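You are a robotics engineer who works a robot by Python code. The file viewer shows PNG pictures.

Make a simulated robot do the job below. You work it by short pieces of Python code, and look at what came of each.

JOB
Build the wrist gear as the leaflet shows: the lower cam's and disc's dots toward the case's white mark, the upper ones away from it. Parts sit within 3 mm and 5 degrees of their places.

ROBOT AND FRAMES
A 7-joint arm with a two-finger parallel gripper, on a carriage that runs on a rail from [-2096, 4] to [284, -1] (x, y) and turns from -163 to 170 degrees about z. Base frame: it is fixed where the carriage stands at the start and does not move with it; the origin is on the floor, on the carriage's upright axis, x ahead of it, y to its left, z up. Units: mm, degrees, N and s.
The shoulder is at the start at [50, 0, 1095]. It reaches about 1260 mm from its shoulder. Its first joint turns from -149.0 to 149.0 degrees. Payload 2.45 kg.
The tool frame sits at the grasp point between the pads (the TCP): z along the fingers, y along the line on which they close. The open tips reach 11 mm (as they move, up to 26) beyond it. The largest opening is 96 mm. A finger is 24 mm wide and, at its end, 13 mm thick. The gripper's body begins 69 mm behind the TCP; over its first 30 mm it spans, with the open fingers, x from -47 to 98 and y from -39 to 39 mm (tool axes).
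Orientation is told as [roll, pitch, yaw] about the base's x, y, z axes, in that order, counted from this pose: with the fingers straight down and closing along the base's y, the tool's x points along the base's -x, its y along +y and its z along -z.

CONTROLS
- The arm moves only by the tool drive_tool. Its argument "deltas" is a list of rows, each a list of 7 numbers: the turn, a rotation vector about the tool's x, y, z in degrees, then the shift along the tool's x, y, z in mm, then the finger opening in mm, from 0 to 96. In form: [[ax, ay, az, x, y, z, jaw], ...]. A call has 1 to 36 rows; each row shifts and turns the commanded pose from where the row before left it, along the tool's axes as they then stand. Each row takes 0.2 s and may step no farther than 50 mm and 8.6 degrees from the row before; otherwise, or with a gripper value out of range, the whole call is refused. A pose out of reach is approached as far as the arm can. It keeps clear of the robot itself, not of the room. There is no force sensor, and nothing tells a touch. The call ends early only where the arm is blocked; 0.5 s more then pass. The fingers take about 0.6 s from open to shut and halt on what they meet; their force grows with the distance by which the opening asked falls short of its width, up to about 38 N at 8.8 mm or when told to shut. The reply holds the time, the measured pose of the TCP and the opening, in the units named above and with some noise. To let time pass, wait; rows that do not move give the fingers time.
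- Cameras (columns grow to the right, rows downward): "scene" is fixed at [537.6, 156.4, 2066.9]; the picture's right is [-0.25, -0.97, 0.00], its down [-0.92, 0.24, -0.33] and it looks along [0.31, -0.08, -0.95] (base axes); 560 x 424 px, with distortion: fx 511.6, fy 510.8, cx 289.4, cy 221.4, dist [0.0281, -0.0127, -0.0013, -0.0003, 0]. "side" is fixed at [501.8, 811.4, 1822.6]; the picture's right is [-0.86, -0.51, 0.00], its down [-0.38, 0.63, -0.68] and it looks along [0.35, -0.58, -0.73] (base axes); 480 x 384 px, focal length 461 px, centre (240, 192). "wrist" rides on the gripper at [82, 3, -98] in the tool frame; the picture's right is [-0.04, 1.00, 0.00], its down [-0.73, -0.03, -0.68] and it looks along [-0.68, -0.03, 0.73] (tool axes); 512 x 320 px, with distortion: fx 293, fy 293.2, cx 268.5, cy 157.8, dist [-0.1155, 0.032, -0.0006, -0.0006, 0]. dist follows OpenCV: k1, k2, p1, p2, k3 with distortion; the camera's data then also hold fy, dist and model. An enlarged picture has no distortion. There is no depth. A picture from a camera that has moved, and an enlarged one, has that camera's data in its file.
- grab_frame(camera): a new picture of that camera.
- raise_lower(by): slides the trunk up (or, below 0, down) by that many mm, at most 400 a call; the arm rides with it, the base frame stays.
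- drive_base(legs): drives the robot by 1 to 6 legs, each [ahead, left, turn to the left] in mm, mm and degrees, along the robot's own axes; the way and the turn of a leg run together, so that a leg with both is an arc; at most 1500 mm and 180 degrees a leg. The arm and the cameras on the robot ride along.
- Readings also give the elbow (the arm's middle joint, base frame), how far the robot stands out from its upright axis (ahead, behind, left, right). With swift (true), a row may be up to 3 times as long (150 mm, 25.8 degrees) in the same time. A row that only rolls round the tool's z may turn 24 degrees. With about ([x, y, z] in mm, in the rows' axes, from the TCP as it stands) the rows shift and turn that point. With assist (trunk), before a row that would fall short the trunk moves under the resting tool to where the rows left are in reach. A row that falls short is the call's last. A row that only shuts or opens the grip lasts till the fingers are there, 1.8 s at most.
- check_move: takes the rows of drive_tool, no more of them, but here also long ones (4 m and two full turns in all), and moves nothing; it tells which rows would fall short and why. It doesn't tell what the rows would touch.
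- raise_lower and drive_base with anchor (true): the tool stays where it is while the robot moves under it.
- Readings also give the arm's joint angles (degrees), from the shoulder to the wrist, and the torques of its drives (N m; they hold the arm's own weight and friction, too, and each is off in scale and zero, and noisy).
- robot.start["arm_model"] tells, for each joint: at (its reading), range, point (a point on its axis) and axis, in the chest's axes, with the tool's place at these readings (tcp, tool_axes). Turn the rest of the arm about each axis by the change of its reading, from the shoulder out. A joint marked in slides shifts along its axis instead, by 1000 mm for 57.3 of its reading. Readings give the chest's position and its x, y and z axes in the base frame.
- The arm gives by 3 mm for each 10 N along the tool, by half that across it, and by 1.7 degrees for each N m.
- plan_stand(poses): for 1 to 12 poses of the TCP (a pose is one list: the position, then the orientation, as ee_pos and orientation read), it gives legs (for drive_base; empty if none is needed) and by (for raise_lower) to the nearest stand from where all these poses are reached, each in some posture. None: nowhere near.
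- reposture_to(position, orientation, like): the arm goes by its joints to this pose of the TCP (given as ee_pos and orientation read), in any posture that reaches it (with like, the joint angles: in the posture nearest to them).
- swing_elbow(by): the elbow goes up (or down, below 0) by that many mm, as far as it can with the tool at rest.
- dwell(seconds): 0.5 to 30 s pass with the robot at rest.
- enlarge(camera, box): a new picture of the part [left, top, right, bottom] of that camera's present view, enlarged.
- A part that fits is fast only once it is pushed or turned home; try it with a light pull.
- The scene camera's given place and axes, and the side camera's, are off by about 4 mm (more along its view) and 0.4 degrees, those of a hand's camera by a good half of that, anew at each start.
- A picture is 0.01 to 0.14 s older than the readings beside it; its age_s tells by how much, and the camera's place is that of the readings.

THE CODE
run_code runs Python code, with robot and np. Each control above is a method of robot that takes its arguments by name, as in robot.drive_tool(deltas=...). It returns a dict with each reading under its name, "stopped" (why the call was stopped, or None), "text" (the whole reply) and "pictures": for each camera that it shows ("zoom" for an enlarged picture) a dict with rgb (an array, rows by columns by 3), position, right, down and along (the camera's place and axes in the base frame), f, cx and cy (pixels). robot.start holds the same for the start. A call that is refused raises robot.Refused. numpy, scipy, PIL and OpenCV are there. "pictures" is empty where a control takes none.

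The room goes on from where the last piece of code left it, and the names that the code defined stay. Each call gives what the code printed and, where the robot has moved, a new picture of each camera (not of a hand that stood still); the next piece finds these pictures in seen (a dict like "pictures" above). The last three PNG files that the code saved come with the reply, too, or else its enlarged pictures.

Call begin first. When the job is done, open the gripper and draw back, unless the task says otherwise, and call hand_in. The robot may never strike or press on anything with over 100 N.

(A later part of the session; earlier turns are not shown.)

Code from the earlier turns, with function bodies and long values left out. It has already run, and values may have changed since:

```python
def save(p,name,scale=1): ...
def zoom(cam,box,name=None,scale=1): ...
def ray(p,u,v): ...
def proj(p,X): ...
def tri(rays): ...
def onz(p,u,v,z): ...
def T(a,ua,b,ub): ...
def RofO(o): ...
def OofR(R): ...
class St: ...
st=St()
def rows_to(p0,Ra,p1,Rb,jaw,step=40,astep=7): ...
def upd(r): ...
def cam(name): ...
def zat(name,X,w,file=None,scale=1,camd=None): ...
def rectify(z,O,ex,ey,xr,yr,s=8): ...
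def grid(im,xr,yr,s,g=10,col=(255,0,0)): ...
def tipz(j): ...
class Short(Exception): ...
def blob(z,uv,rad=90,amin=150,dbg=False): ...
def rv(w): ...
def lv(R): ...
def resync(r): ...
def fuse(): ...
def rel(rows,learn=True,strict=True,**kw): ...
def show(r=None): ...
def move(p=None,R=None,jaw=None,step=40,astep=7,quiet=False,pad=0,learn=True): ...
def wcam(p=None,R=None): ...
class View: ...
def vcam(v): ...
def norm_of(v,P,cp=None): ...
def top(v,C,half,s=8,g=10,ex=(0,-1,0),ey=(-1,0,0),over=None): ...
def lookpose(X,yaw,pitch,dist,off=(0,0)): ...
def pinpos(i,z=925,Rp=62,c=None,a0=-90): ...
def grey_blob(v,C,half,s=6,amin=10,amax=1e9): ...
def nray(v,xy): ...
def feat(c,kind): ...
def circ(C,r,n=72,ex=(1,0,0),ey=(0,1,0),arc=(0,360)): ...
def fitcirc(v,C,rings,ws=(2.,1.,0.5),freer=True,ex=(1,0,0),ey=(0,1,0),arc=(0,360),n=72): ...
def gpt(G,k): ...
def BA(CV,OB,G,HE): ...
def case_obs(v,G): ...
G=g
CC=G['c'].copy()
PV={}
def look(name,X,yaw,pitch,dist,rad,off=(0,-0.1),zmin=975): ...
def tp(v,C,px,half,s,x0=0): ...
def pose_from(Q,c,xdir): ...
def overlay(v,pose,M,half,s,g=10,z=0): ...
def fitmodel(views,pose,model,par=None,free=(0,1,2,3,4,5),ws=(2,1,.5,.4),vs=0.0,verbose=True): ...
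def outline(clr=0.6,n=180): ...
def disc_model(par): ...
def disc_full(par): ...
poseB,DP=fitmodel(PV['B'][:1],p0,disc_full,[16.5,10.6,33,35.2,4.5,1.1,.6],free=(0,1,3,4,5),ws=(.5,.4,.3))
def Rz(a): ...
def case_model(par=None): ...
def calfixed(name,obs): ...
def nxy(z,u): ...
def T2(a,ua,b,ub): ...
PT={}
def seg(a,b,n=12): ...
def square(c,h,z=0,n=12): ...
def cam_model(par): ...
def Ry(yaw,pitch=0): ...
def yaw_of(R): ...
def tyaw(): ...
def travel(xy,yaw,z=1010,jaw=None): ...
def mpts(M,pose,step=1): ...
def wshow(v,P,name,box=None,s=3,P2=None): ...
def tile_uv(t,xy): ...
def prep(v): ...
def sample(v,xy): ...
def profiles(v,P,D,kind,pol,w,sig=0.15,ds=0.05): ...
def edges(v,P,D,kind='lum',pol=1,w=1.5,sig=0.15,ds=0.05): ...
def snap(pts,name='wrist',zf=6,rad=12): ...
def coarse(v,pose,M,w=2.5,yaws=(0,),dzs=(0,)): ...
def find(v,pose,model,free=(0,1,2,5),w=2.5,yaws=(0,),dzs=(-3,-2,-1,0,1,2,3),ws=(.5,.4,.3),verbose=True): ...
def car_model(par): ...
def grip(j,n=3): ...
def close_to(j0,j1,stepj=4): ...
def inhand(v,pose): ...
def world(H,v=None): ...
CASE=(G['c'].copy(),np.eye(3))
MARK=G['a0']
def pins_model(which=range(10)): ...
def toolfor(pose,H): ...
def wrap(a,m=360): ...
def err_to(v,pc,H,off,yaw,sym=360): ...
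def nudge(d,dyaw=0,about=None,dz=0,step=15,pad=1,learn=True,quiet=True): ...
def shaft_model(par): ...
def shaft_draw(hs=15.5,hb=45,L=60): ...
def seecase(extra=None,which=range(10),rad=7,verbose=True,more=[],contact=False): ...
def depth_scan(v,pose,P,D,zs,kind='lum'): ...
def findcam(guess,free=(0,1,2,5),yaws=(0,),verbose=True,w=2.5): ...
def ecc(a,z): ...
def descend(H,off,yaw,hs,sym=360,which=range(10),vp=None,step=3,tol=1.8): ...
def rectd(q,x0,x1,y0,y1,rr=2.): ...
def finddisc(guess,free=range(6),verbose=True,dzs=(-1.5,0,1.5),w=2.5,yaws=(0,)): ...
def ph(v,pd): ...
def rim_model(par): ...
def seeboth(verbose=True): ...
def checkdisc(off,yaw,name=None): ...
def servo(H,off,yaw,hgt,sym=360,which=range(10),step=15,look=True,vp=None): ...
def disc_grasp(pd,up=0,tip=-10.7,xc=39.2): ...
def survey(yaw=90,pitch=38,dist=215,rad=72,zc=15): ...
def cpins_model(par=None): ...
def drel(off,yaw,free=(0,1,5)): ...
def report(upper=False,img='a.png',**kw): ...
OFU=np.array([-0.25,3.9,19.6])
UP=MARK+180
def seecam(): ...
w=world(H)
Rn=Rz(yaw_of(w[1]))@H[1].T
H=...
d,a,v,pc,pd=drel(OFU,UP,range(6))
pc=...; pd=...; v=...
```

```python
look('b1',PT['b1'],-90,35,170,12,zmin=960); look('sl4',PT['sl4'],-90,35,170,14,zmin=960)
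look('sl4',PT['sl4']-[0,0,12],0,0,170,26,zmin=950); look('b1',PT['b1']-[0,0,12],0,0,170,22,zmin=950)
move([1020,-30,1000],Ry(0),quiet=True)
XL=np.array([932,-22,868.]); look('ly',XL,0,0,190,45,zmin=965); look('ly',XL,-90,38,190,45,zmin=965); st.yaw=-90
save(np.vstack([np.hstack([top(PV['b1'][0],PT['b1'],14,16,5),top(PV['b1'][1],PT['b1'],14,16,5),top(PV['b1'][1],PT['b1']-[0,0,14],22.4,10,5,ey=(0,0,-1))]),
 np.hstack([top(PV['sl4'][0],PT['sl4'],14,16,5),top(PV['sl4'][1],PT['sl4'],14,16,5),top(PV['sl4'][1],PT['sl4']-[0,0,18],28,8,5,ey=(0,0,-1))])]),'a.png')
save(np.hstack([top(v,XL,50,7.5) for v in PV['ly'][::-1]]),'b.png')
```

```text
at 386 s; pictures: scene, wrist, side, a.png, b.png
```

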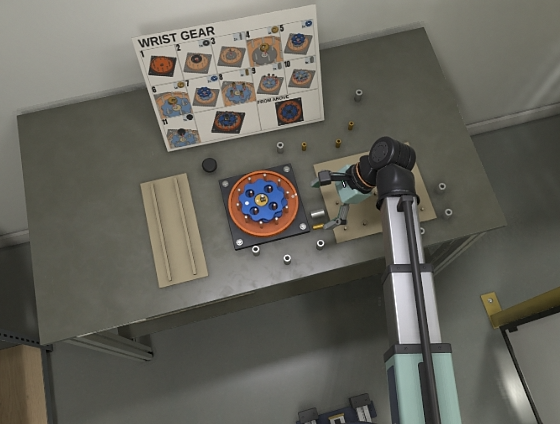

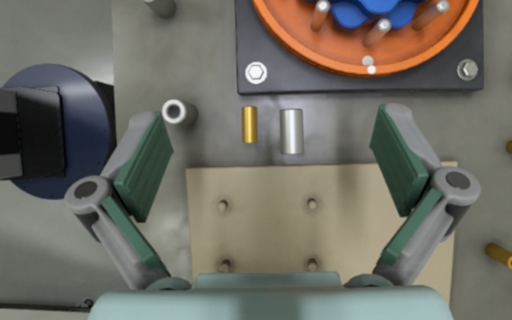

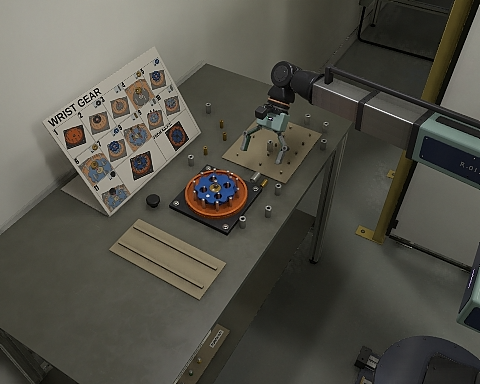

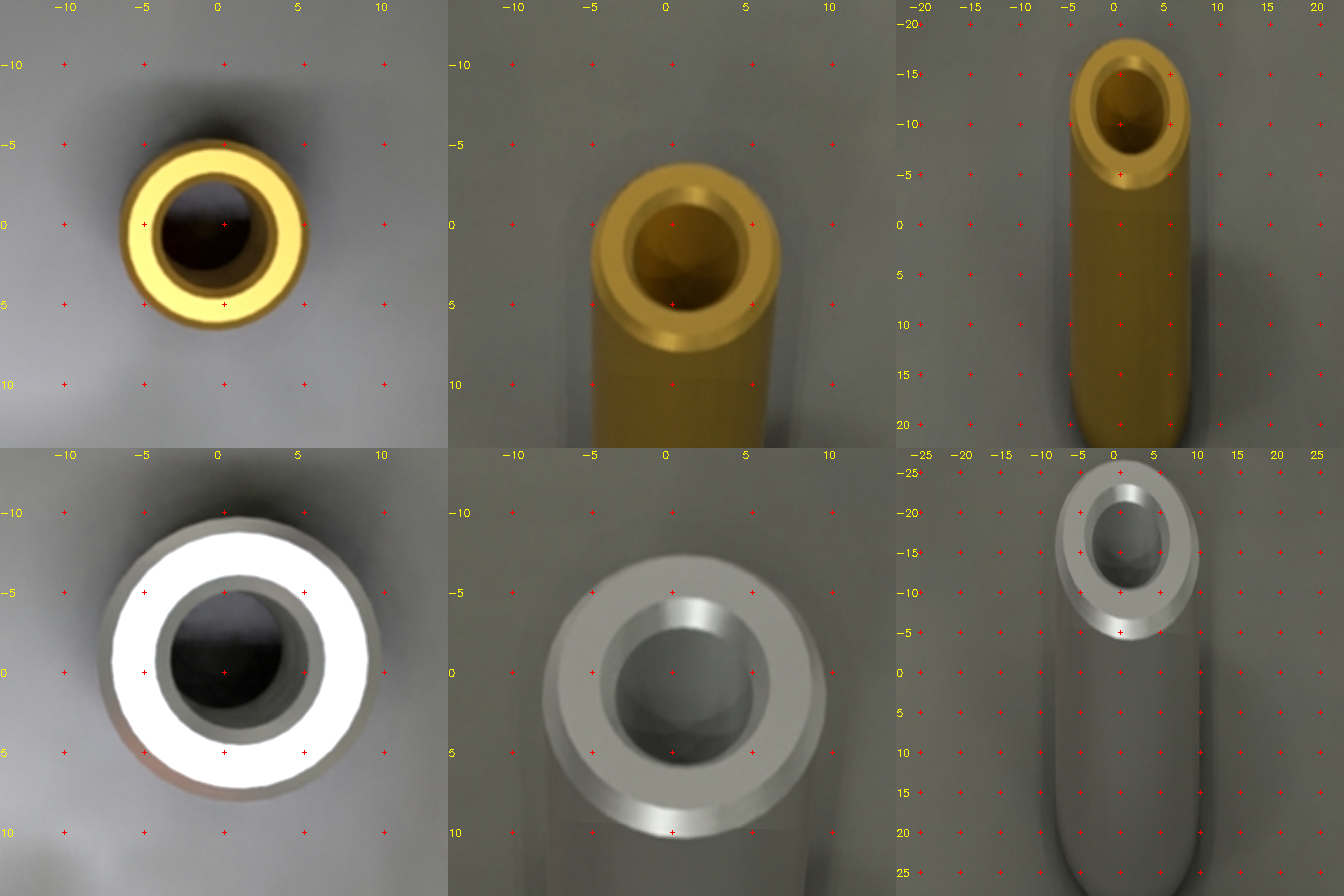

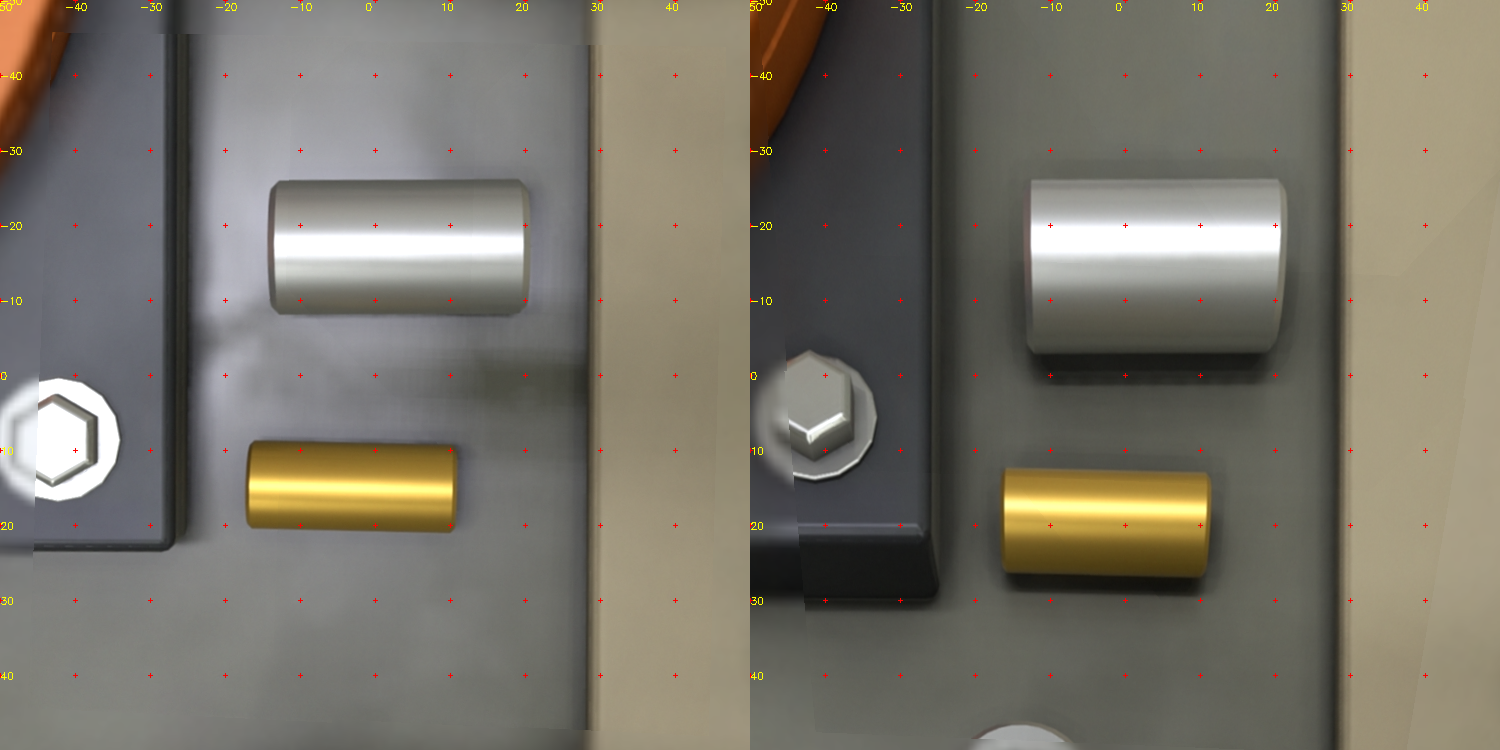

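```python
def ring_model(q,kind):
    def m(par=[]):
        ro,ri,c=par if len(par) else q
        return [(*circ([0,0,0],ro-c,60),'lum',0),(*circ([0,0,0],ri+c,48),'lum',0),(*circ([0,0,-c],ro,60),'col',0),(*circ([0,0,-c],ri,40),'lum',0)]
    return m
for nm,q in (('b1',[6,3.3,.6]),('sl4',[9,4.3,1])):
    ps=[]
    for vv in PV[nm]:
        p_=find(vv,(PT[nm]-[.6,.5,0],np.eye(3)),ring_model(q,0),free=(0,1),verbose=False); ps.append(p_[0])
    X,_=tri([(vcam(vv)[0],(p_-vcam(vv)[0])/np.linalg.norm(p_-vcam(vv)[0])) for vv,p_ in zip(PV[nm],ps)]); print(X)
    for vv,p_ in zip(PV[nm],ps):
        o=vcam(vv)[0]; p2=o+(p_-o)*(X[2]-o[2])/(p_[2]-o[2]); fitmodel([vv],(p2,np.eye(3)),ring_model(q,0),q,free=(0,1),ws=(.3,.25,.2))
        fitmodel([vv],(p2,np.eye(3)),ring_model(q,0),None,free=(0,1,2),ws=(.3,.25,.2))
```

```text
[1133.94  -42.5   886.52]
fit p [1133.95  -41.75  886.52] rot [0. 0. 0.] par [5.99 3.38 0.55] rms 0.031 inl 0.99 
fit p [1133.99  -41.71  887.89] rot [0. 0. 0.] par [] rms 0.036 inl 0.98 
fit p [1133.93  -43.24  886.52] rot [0. 0. 0.] par [6.   3.36 0.6 ] rms 0.028 inl 1.00 
fit p [1133.62  -43.22  886.93] rot [0. 0. 0.] par [] rms 0.037 inl 1.00 
[1145.72   17.92  892.3 ]
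fit p [1145.73   17.82  892.3 ] rot [0. 0. 0.] par [9.03 4.37 0.98] rms 0.021 inl 1.00 
fit p [1145.75   17.87  893.6 ] rot [0. 0. 0.] par [] rms 0.031 inl 1.00 
fit p [1145.69   18.03  892.3 ] rot [0. 0. 0.] par [9.02 4.36 1.01] rms 0.028 inl 0.99 
fit p [1145.16   18.05  892.97] rot [0. 0. 0.] par [] rms 0.040 inl 0.99
at 386 s; pictures: none, as the robot has not moved
```

```python
RG={'b':dict(q=[6.0,3.36,.58],L=28.,od=12.),'s':dict(q=[9.02,4.36,1.],L=34.,od=18.)}
def findring(k,guess,free=(0,1,2),w=2.5,dzs=(-2,-1,0,1,2),verbose=False,v=None,full=False):
    v=v or snap([guess-[0,0,(RG[k]['L']/2 if full else 0)]],rad=RG[k]['od']/2+(18 if full else 5)); pr=find(v,(np.array(guess,float),np.eye(3)),ring_model(RG[k]['q'],0),free=free,w=w,dzs=dzs,ws=(.4,.3,.22),verbose=verbose)
    return v,pr[0],fitmodel.q
def ringdraw(k,X,R=np.eye(3)):
    g=RG[k]; return np.vstack([mpts(ring_model(g['q'],0)(),(X,R),2),circ([0,0,-g['L']+g['q'][2]],g['q'][0],50)[0]@R.T+X])
ENG=7.5
def pick_standing(k,X,yaw,eng=ENG,zt=975):
    od=RG[k]['od']; jo=od+14; zg=26.2-eng
    travel(X[:2],yaw,zt,jaw=jo)
    move([X[0],X[1],X[2]+zg+eng+10],pad=1,quiet=True)
    v,P,q=findring(k,X,w=3.5); print('seen',P,'q %.2f'%q)
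    if q<.7 or np.linalg.norm(P-X)>5: raise Exception('ring not found')
    move(P+[0,0,zg],step=6,pad=1,quiet=True)
    v,P,q=findring(k,P); h=v.R.T@(P-v.p); print('before grip',h,'q %.2f'%q)
    if q<.7: raise Exception('ring lost')
    if abs(h[1])>.6 or abs(h[0])>1.5 or abs(h[2]-zg)>.9: nudge(P-st.p,dz=zg-h[2])
    o=close_to(jo,od-8,3.1)
    if abs(o-od)>2: raise Exception('odd opening')
    move(st.p+[0,0,12],step=6,quiet=True); move(st.p+[0,0,25],step=25,pad=1,quiet=True)
    v,P,q=findring(k,st.p+st.R@np.array([h[0],0,zg]),full=True); h=v.R.T@(P-v.p); print('in hand',h,'q %.2f'%q)
    if q<.6: raise Exception('not held')
    return (h,v.R.T.copy()),wshow(v,ringdraw(k,P),None)
move([1000,-30,1000],Ry(-60),quiet=True); st.yaw=-60
H,im=pick_standing('b',np.array([1133.9,-42.5,887.5]),45); save(im,'a.png',2)
```

```text
t 391.4 cmd [1133.94  -42.47  975.01] [-0.    0.01 45.  ] err [ 0.96  0.57 -0.01] [-0.35  0.21  0.1 ] open 25.7
seen [1135.21  -41.82  886.72] q 1.00
before grip [ 1.02  0.25 18.87] q 0.95
grip 4.0 -> 11.7
in hand [ 0.72 -0.1  18.29] q 0.92
at 398 s; pictures: scene, wrist, side, a.png
```

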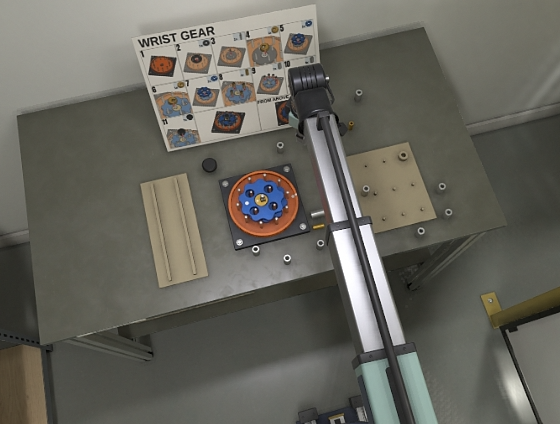

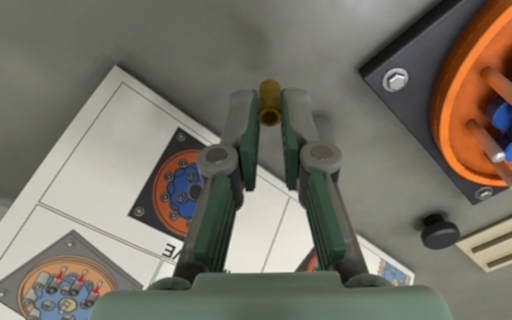

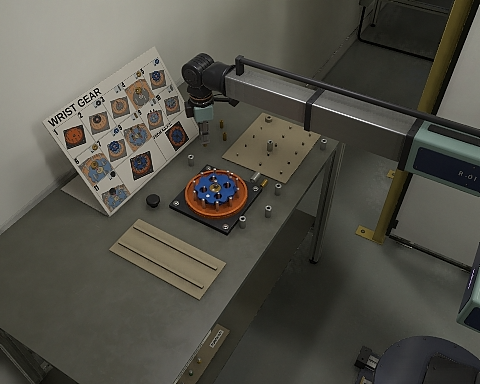

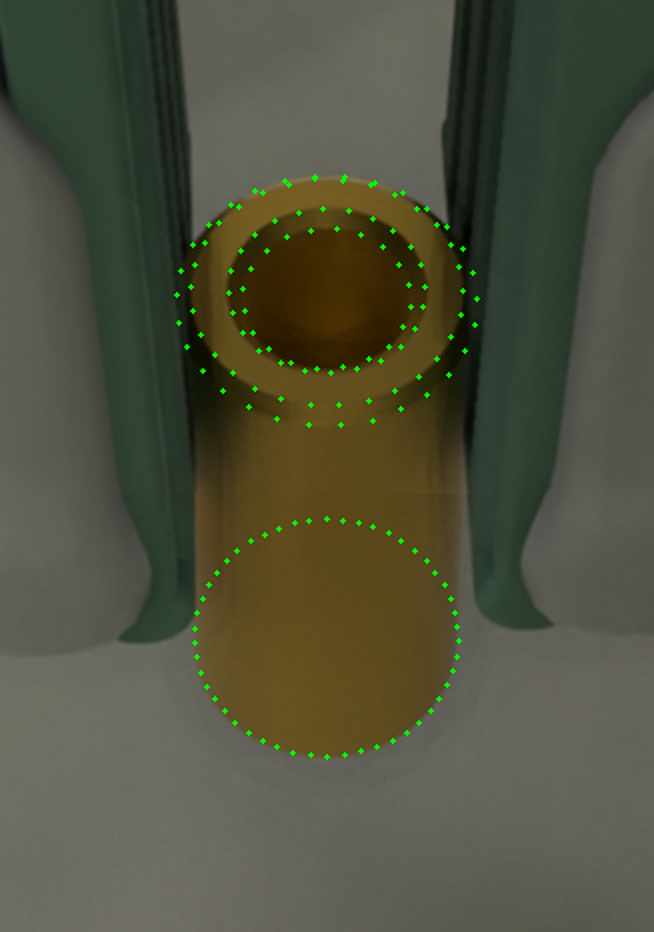

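```python
CAR=np.array([-0.64,0.14,-0.4]); CARY=MARK+.15
def cpin(i): a=np.radians(CARY+45+90*i); return CAR+np.array([33*np.cos(a),33*np.sin(a),28.])
SLEEVED=set()
def land_model(which):
    M=[]
    for i in which:
        c=pinpos(i,G['zp'],G['Rp'],G['c'],G['a0'])-G['c']
        if i in SLEEVED: c=np.array([c[0],c[1],SLZ]); M+=[(*circ(c,8.02,30),'lum',0),(*circ(c,5.36,20),'lum',0)]
        else: M.append((*circ(c,4,36),'grey',1))
    return lambda par=None: M
SLZ=26.0
def seecase(extra=None,which=range(10),rad=7,verbose=True,more=[]):
    c=wcam(); vis=[]
    for i in which:
        X=pinpos(i,G['zp'],G['Rp'],G['c'],G['a0']); u,w=proj(c,X)[0]
        if 2<u<510 and 2<w<275 and (X-c['position'])@c['along']>20: vis.append(i)
    v=snap([pinpos(i,G['zp'],G['Rp'],G['c'],G['a0']) for i in vis]+list(more),rad=rad+3*(len(SLEEVED)>0))
    if extra is not None:
        v2=snap([extra[0]],rad=extra[1]); v.tiles=v.tiles[:-1]+v2.tiles
    g=(CASE[0]-(st.mp-st.p)*(1 if np.linalg.norm(st.mp-st.p)>2.5 else .5),CASE[1])
    pc=find(v,g,land_model(vis),dzs=(-1.5,0,1.5),w=2.5,ws=(.8,.5,.35),verbose=verbose); v.vis=vis
    return v,pc
def insert(k,H,off,yaw,hs,hend,zt=1000):
    p=CC+off-Ry(yaw)@H[0]
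    travel(p[:2],yaw,zt)
    move(p+[0,0,hs[0]+9],pad=1,quiet=True)
    prev=None
    for h in list(hs)+[hend,None]:
        v,pc=seecase(verbose=False,more=[world(H)[0]]); q=fitmodel.q
        e,_,w=err_to(v,pc,H,off,None); _,P,q2=findring(k,w[0],v=v,free=(0,1),w=1.5); slip=v.R.T@(P-w[0])
        print('h %.1f'%-e[2],'xy',e[:2],'q %.2f'%q,'slip',slip[:2],'%.2f'%q2)
        if q<.3 or (prev is not None and -e[2]-prev>1.9) or np.abs(slip).max()>.9 or q2<.5:
            print('HELD UP?'); show(); return False,v,pc
        if h is None: break
        n=np.hypot(*e[:2]); engaged=-e[2]<hs[1]-4
        if n>(.55 if engaged else .3): nudge(e*(1 if n>1.5 else .7),learn=not engaged)
        nudge([0,0],dz=e[2]+h,step=3 if prev is not None else 8,learn=not engaged); prev=h
    return True,v,pc
ok,v,pc=insert('b',H,cpin(1),45,[35,33,26,16,6],1.4)
save(wshow(v,ringdraw('b',world(H,v)[0]),None,box=[-.6,-.55,.6,.1],P2=mpts(land_model(v.vis)(),pc)),'a.png')
```

```text
t 400.5 cmd [1026.77  122.32  999.96] [-0.    0.01 45.  ] err [ 0.63  0.58 -2.56] [-0.42  0.14  0.1 ] open 11.7
h 43.2 xy [ 0.47 -0.11] q 0.83 slip [0.01 0.01] 0.91
h 35.4 xy [-0.51 -0.43] q 0.84 slip [-0.01  0.  ] 0.94
h 33.2 xy [ 0.51 -0.53] q 0.86 slip [-0.01  0.01] 0.95
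h 28.2 xy [0.11 0.38] q 0.83 slip [-0.02  0.01] 0.94
HELD UP?
t 405.3 cmd [1027.18  121.57  963.5 ] [-0.01  0.04 45.03] err [0.12 0.43 2.2 ] [-0.11 -0.02  0.07] open 11.7
at 405 s; pictures: scene, wrist, side, a.png
```

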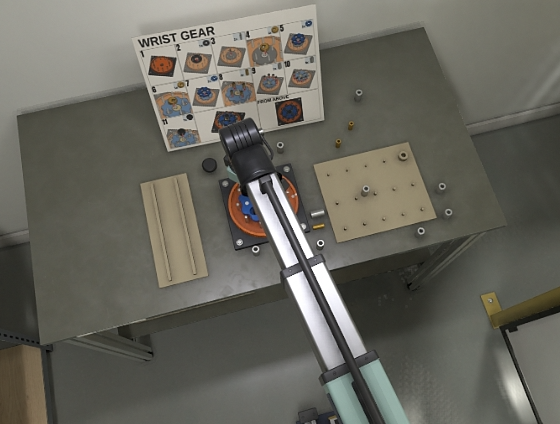

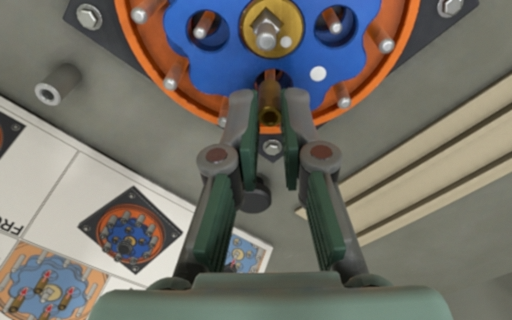

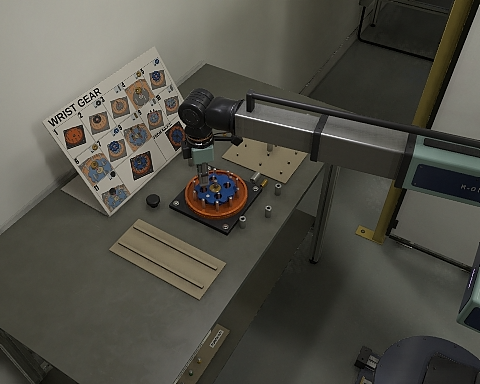

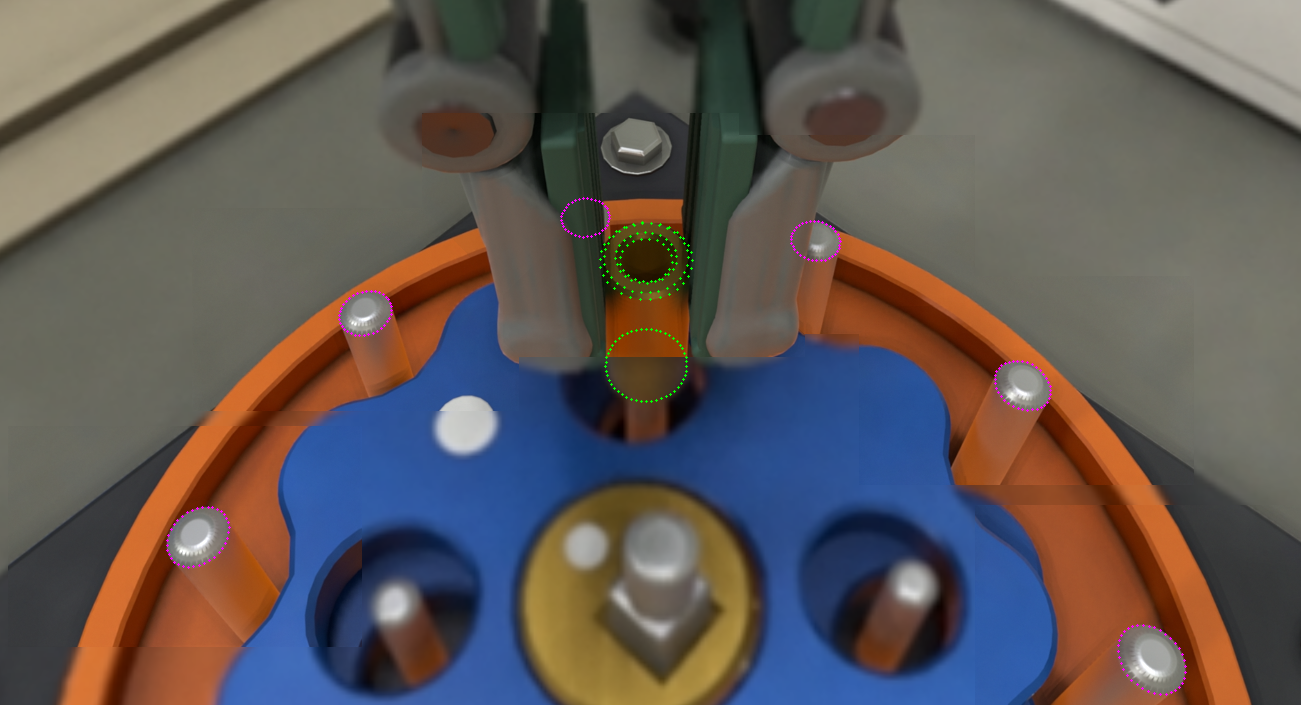

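```python
def status(k,H,off):
    v,pc=seecase(verbose=False,more=[world(H)[0]]); q=fitmodel.q
    e,_,w=err_to(v,pc,H,off,None); _,P,q2=findring(k,w[0],v=v,free=(0,1),w=1.5); slip=v.R.T@(P-w[0])
    print('h %.1f'%-e[2],'xy',e[:2],'q %.2f'%q,'slip',slip[:2],'%.2f'%q2,'dz %.1f'%(st.mp[2]-st.p[2])); return e,v,pc,q,slip,q2
nudge([.1,.45],learn=False); e,v,pc,*_=status('b',H,cpin(1))
v,pc=seecase(extra=(CC+cpin(1)+[0,0,10],22),more=[CC+cpin(i)+[0,0,2] for i in range(4)]); pr=find(v,(pc[0]+CAR,Rz(CARY)),cpins_model,free=(0,1,5)); print(pr[0]-pc[0])
save(wshow(v,ringdraw('b',world(H,v)[0]),None,P2=circ(pc[0]+cpin(1)+[0,0,-8],3,30)[0]),'a.png',2)
```

```text
h 25.9 xy [-0.08  0.3 ] q 0.86 slip [-0.01  0.01] 0.94 dz -0.2
fit p [1003.99   98.27  891.69] rot [ 0.    0.   -0.08] par [] rms 0.067 inl 0.83 
fit p [1003.48   98.44  891.29] rot [  0.     0.   -90.14] par [] rms 0.085 inl 0.68 
[-0.51  0.17 -0.4 ]
at 406 s; pictures: scene, wrist, side, a.png
```

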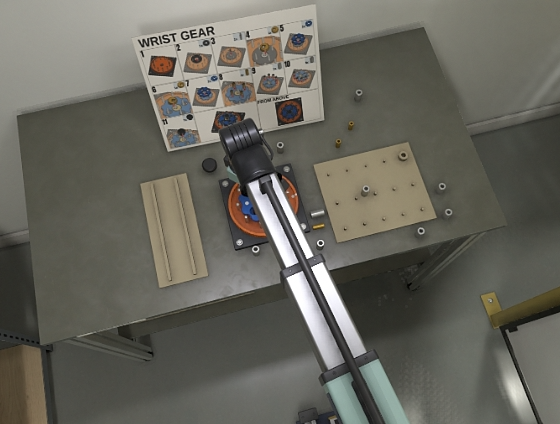

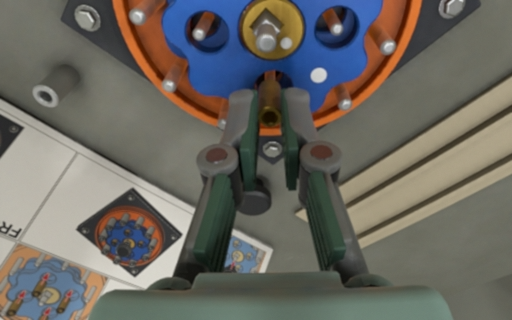

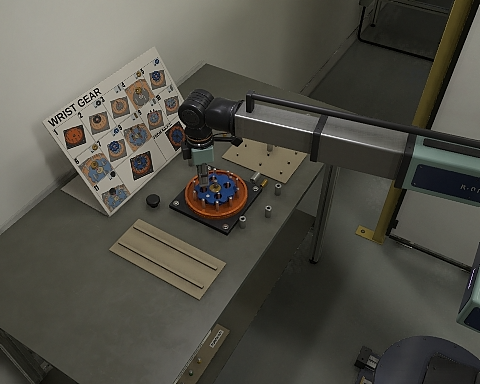

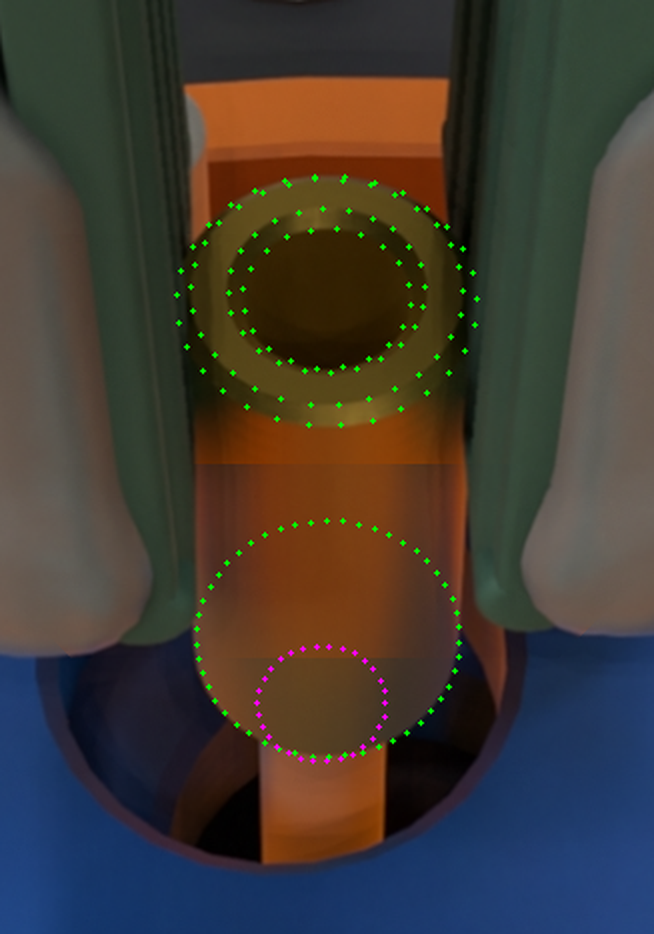

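```python
def godown(k,H,off,hs,heng,prev=None):
    tries=0; hs=list(hs)
    while True:
        e,v,pc,q,slip,q2=status(k,H,off); h=-e[2]
        if q<.3 or q2<.5 or np.abs(slip).max()>1.0: print('CHECK'); show(); return False,v,pc
        if prev is not None and h-prev>1.5:
            tries+=1
            if h-prev>4.5: nudge([0,0],dz=h-prev-3,learn=False); prev=h-3
            if tries>5: print('STUCK'); return False,v,pc
            a=tries*2.4; d=e[:2] if (tries<3 and np.hypot(*e[:2])>.2) else e[:2]+.45*np.array([np.cos(a),np.sin(a)])
            nudge(d,learn=False); continue
        tries=0
        if not hs: return True,v,pc
        n=np.hypot(*e[:2]); engaged=h<heng
        if n>(.5 if engaged else .28): nudge(e*(1 if n>1.5 else .7),learn=not engaged)
        prev=hs.pop(0); nudge([0,0],dz=prev-h,step=3 if h<heng+8 else 8,learn=prev>heng+1)
def release(k):
    od=RG[k]['od']; rel([[0,0,0,0,0,0,j] for j in (od-3,od+2,od+6,od+6,od+6)],learn=False)
    nudge([0,0],dz=14,step=5,pad=0); nudge([0,0],dz=22,step=20)
def seated(k,off):
    v,pc=seecase(verbose=False,more=[CC+off]); q=fitmodel.q; o=vcam(v)[0]; best=None
    for dz in (0,4,8):
        _,P,q2=findring(k,pc[0]+off+[0,0,dz],v=v,w=2.5)
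        if best is None or q2>best[1]+.05: best=(P,q2)
    P,q2=best; t=pc[0]+off; d=(P-o)/np.linalg.norm(P-o)
    s=((t-o)[:2]@d[:2])/(d[:2]@d[:2]); Pz=o+d*s
    print('seat: by scale',P-t,'on the pin axis',Pz-t,'q %.2f %.2f'%(q,q2))
    return Pz[2]-t[2],wshow(v,ringdraw(k,t),None)
ok,v,pc=godown('b',H,cpin(1),[17,13,7,1.4],30)
if ok: release('b'); dz,im=seated('b',cpin(1)); save(im,'a.png',2)
```

```text
h 25.9 xy [-0.08  0.3 ] q 0.85 slip [-0.02  0.02] 0.95 dz -0.2
h 17.2 xy [-0.08  0.16] q 0.81 slip [-0.01  0.01] 0.97 dz 0.4
h 13.0 xy [-0.13  0.18] q 0.81 slip [-0.01  0.01] 0.96 dz -0.1
h 6.7 xy [-0.11  0.17] q 0.81 slip [-0.03  0.02] 0.91 dz 0.4
h 1.8 xy [-0.11  0.15] q 0.79 slip [-0.04  0.01] 0.92 dz -0.1
seat: by scale [-0.25 -0.21  0.47] on the pin axis [-0.01  0.01 -0.16] q 0.86 0.88
at 413 s; pictures: scene, wrist, side, a.png
```

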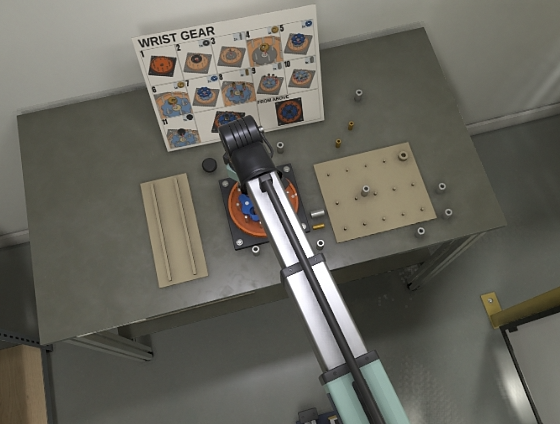

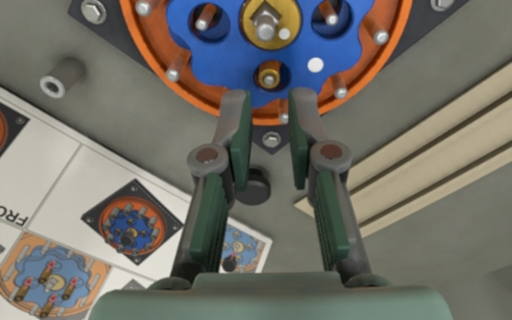

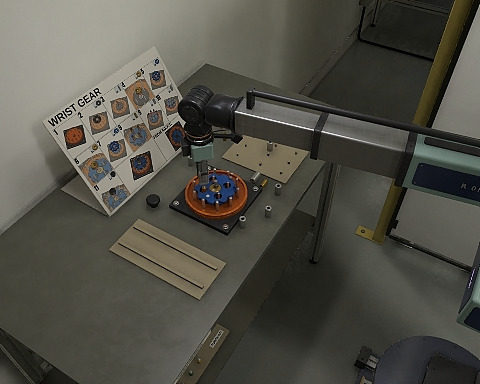

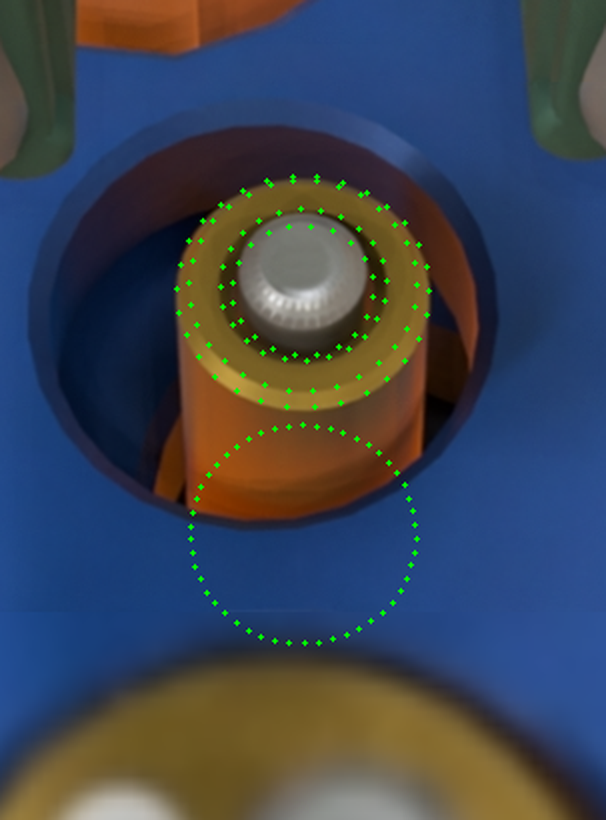

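```python
def place(k,H,off,yaw,zt=1005):
    heng=30.45 if k=='b' else 36.3
    p=CC+off-Ry(yaw)@H[0]
    travel(p[:2],yaw,zt); move(p+[0,0,heng+12],pad=1,quiet=True)
    eng=26.4-H[0][2]; hend=max(.8,19.5+1.2+eng-off[2])
    hs=[heng+4,heng+2,heng-5]+([17,7] if k=='b' else [24,14])+[hend]
    ok,v,pc=godown(k,H,off,hs,heng)
    if not ok: return None,wshow(v,ringdraw(k,world(H,v)[0]),None,box=[-.6,-.55,.6,.1],P2=mpts(land_model(v.vis)(),pc))
    release(k); return seated(k,off)
H,im=pick_standing('b',PT['b2']-[.7,.3,.7],45); save(im,'a.png',1.5)
dz,im=place('b',H,cpin(3),45); save(im,'b.png',1.5)
```

```text
t 414.6 cmd [1119.25 -129.93  975.03] [ 0. -0. 45.] err [-0.75  2.93  1.27] [0.14 0.   0.1 ] open 25.9
seen [1120.43 -131.12  886.53] q 0.98
before grip [-0.52 -0.39 18.74] q 0.99
grip 4.0 -> 12.0
in hand [-0.75 -0.04 18.35] q 0.94
t 424.2 cmd [ 979.07   74.6  1004.97] [-0.    0.01 45.01] err [ 0.73  1.5  -1.07] [ 0.01 -0.    0.09] open 12.0
h 41.6 xy [ 0.51 -1.23] q 0.68 slip [0.01 0.  ] 0.93 dz -0.6
h 34.5 xy [ 0.01 -0.24] q 0.69 slip [0.01 0.  ] 0.96 dz -1.0
h 32.4 xy [ 0.07 -0.25] q 0.72 slip [-0. -0.] 0.92 dz -0.0
h 25.1 xy [-0.04 -0.34] q 0.74 slip [ 0.01 -0.  ] 0.94 dz -0.6
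h 17.0 xy [-0.16 -0.31] q 0.71 slip [-0.01 -0.01] 0.91 dz -1.2
h 7.7 xy [-0.19 -0.08] q 0.73 slip [-0.01 -0.01] 0.88 dz 0.5
h 0.5 xy [-0.19 -0.16] q 0.71 slip [-0.01  0.  ] 0.85 dz -1.2
seat: by scale [-0.42 -0.25  0.59] on the pin axis [-0.07  0.08 -0.28] q 0.67 0.91
at 434 s; pictures: scene, wrist, side, a.png, b.png
```

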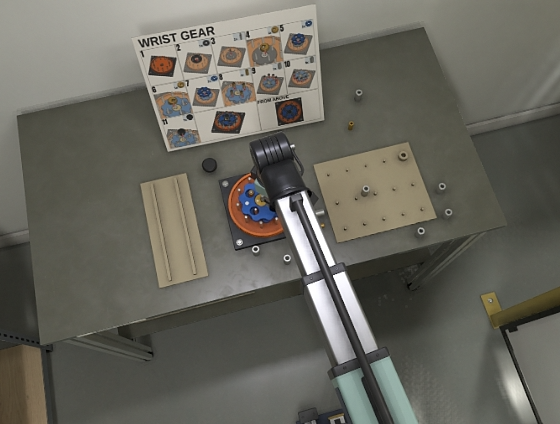

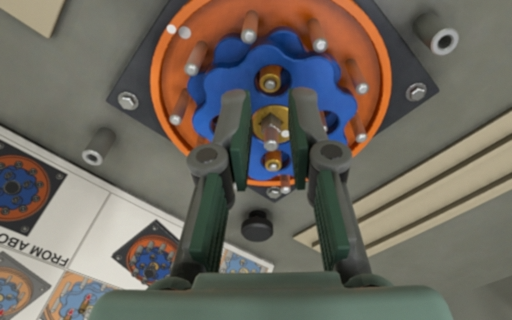

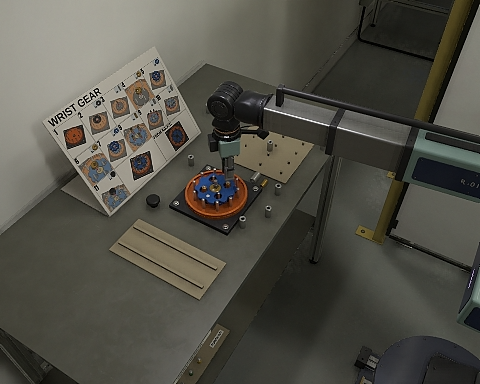

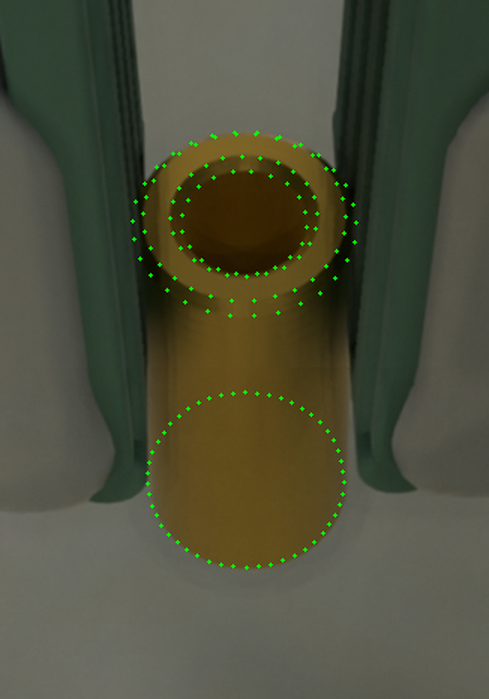

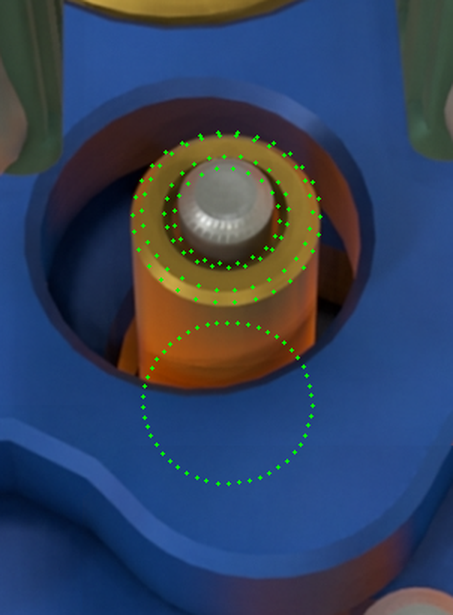

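```python
def place(k,H,off,yaw,zt=1005):
    heng=30.45 if k=='b' else 36.3
    p=CC+off-Ry(yaw)@H[0]
    travel(p[:2],yaw,zt); move(p+[0,0,heng+12],pad=1,quiet=True)
    eng=26.4-H[0][2]; hend=max(1.2,19.5+2.0+eng-off[2])
    hs=[heng+4,heng+2,heng-5]+([17,7] if k=='b' else [24,14])+[hend]
    ok,v,pc=godown(k,H,off,hs,heng)
    if not ok: return None,wshow(v,ringdraw(k,world(H,v)[0]),None,box=[-.6,-.55,.6,.1],P2=mpts(land_model(v.vis)(),pc))
    release(k); return seated(k,off)
H,im=pick_standing('b',PT['b3']-[.7,.5,.3],-45); save(im,'a.png',1.5)
dz,im=place('b',H,cpin(0),-45); save(im,'b.png',1.5)
```

```text
t 437.5 cmd [1161.04 -177.83  975.  ] [ -0.    -0.01 -44.99] err [ 1.06  2.03 -0.9 ] [ 0.   -0.14  0.19] open 25.9
seen [1160.81 -178.7   888.36] q 1.00
before grip [-0.5   0.39 19.23] q 1.00
grip 4.0 -> 12.1
in hand [-0.42 -0.04 19.1 ] q 0.97
t 446.9 cmd [1026.02   75.45 1004.96] [ -0.    -0.01 -45.  ] err [-0.92  1.55 -1.56] [ 0.08 -0.07  0.1 ] open 12.1
h 40.7 xy [ 0.14 -0.51] q 0.80 slip [-0.01 -0.01] 0.90 dz -0.6
h 35.7 xy [ 0.24 -0.63] q 0.80 slip [-0.  0.] 0.93 dz -0.2
h 32.6 xy [0.55 0.46] q 0.84 slip [-0. -0.] 0.94 dz -0.2
h 25.5 xy [0.15 0.25] q 0.81 slip [-0.03 -0.01] 0.93 dz -0.5
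h 17.1 xy [-0.15 -0.34] q 0.77 slip [-0.02 -0.02] 0.95 dz -0.3
h 7.2 xy [-0.07 -0.28] q 0.79 slip [-0.02 -0.01] 0.90 dz 0.0
h 0.3 xy [ 0.18 -0.16] q 0.78 slip [-0.01 -0.01] 0.88 dz -0.8
seat: by scale [-0.51  0.32  0.68] on the pin axis [-0.11 -0.1  -0.41] q 0.88 0.87
at 459 s; pictures: scene, wrist, side, a.png, b.png
```

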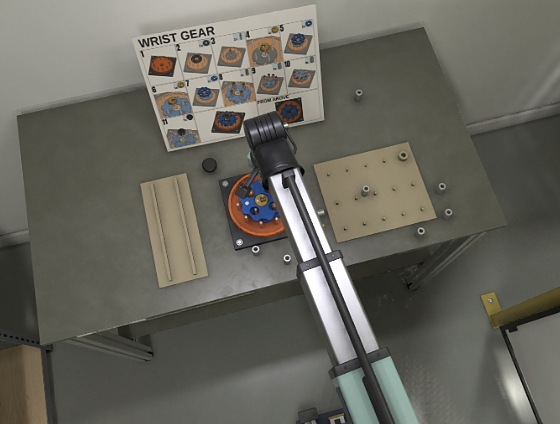

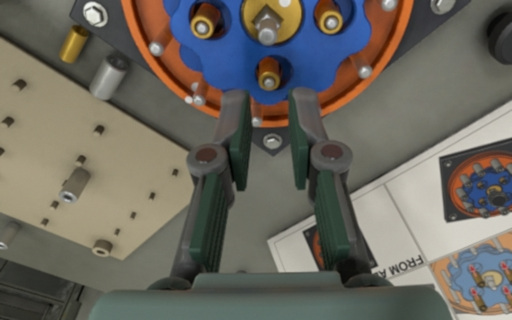

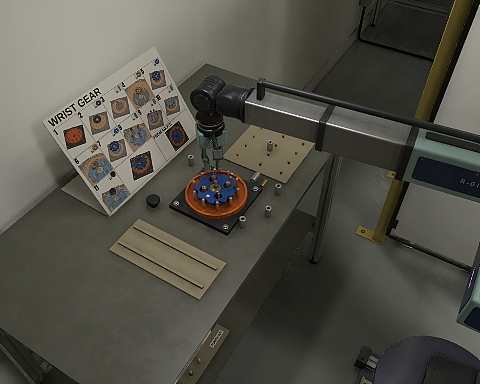

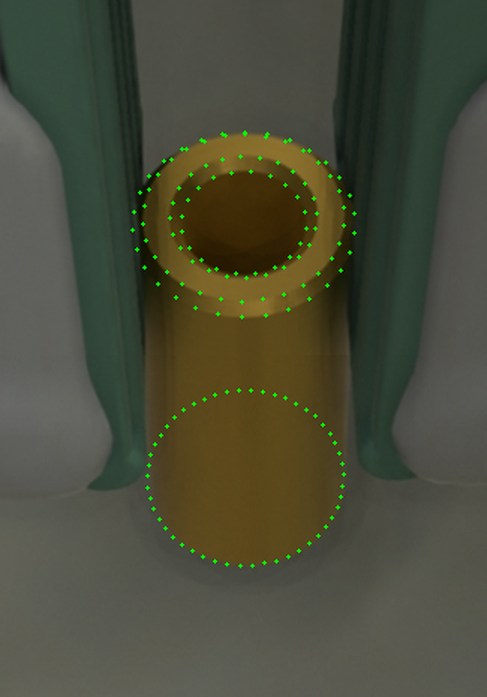

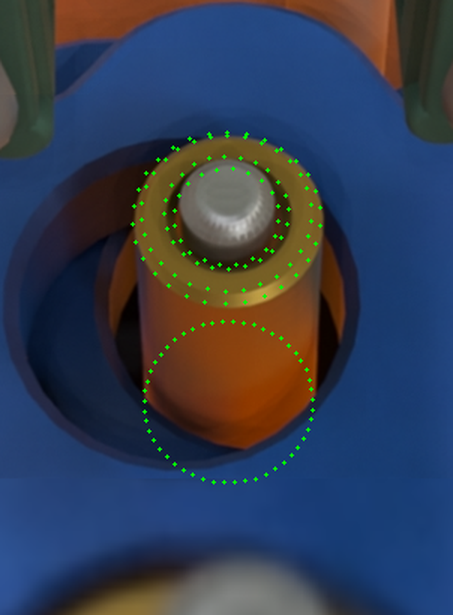

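```python
def findend(k,P,R,w=2.5,dzs=(-2,-1,0,1,2),rad=None):
    v=snap([P],rad=rad or RG[k]['od']/2+8); pr=find(v,(np.array(P,float),R),ring_model(RG[k]['q'],0),free=(0,1,2),w=w,dzs=dzs,ws=(.4,.3,.22),verbose=False)
    return v,pr[0],fitmodel.q
def lying_frame(a):
    f=np.array([np.cos(np.radians(a)),np.sin(np.radians(a)),0]); z=-f; x=np.array([0,0,1.]); return f,np.stack([x,np.cross(z,x),z],1)
aL=88.9; f,RL=lying_frame(aL)
Pe=np.array([917.2,-19,866.])-14*f
Rg=Ry(aL,-30)
def lying_tcp(k,Pe,jo,up=0,along=-.5,side=0.):
    g=RG[k]; tipc=Pe+f*(g['L']/2+along)+np.array([side,0,7.4-g['od']/2]); return tipc-Rg[:,2]*(26.2+up)
p=lying_tcp('b',Pe,17,30,side=-.6); print(p)
travel([p[0],p[1]],aL,990,jaw=17)
print(robot.check_move(deltas=rows_to(st.p,st.R,p,Rg,17))['text'])
move([p[0],p[1],960],Rg,quiet=True); move(p,Rg,step=12,pad=1)
v,P,q=findend('b',Pe,RL,rad=30); print(P,Pe,q)
save(wshow(v,ringdraw('b',P,RL),None,box=[-.35,-.5,.35,.05]),'a.png')
vs_=snap([Pe+[0,-30,30]],'side',rad=40,zf=3); save(vs_.tiles[0],'b.png',2)
```

```text
[916.05 -47.59 916.07]
t 464.1 cmd [916.06 -47.54 989.99] [ 0.    0.01 88.9 ] err [-0.96  1.34 -0.29] [-0.19  0.    0.1 ] open 17.4
every row is in reach
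t 467.0 cmd [916.01 -47.6  916.04] [  0.  -30.   88.9] err [-2.01 -0.6  -1.54] [ 0.1  -0.09 -0.35] open 17.4
[917.27 -33.08 865.95] [916.93 -33.   866.  ] 0.9230769230769231
at 467 s; pictures: scene, wrist, side, a.png, b.png
```

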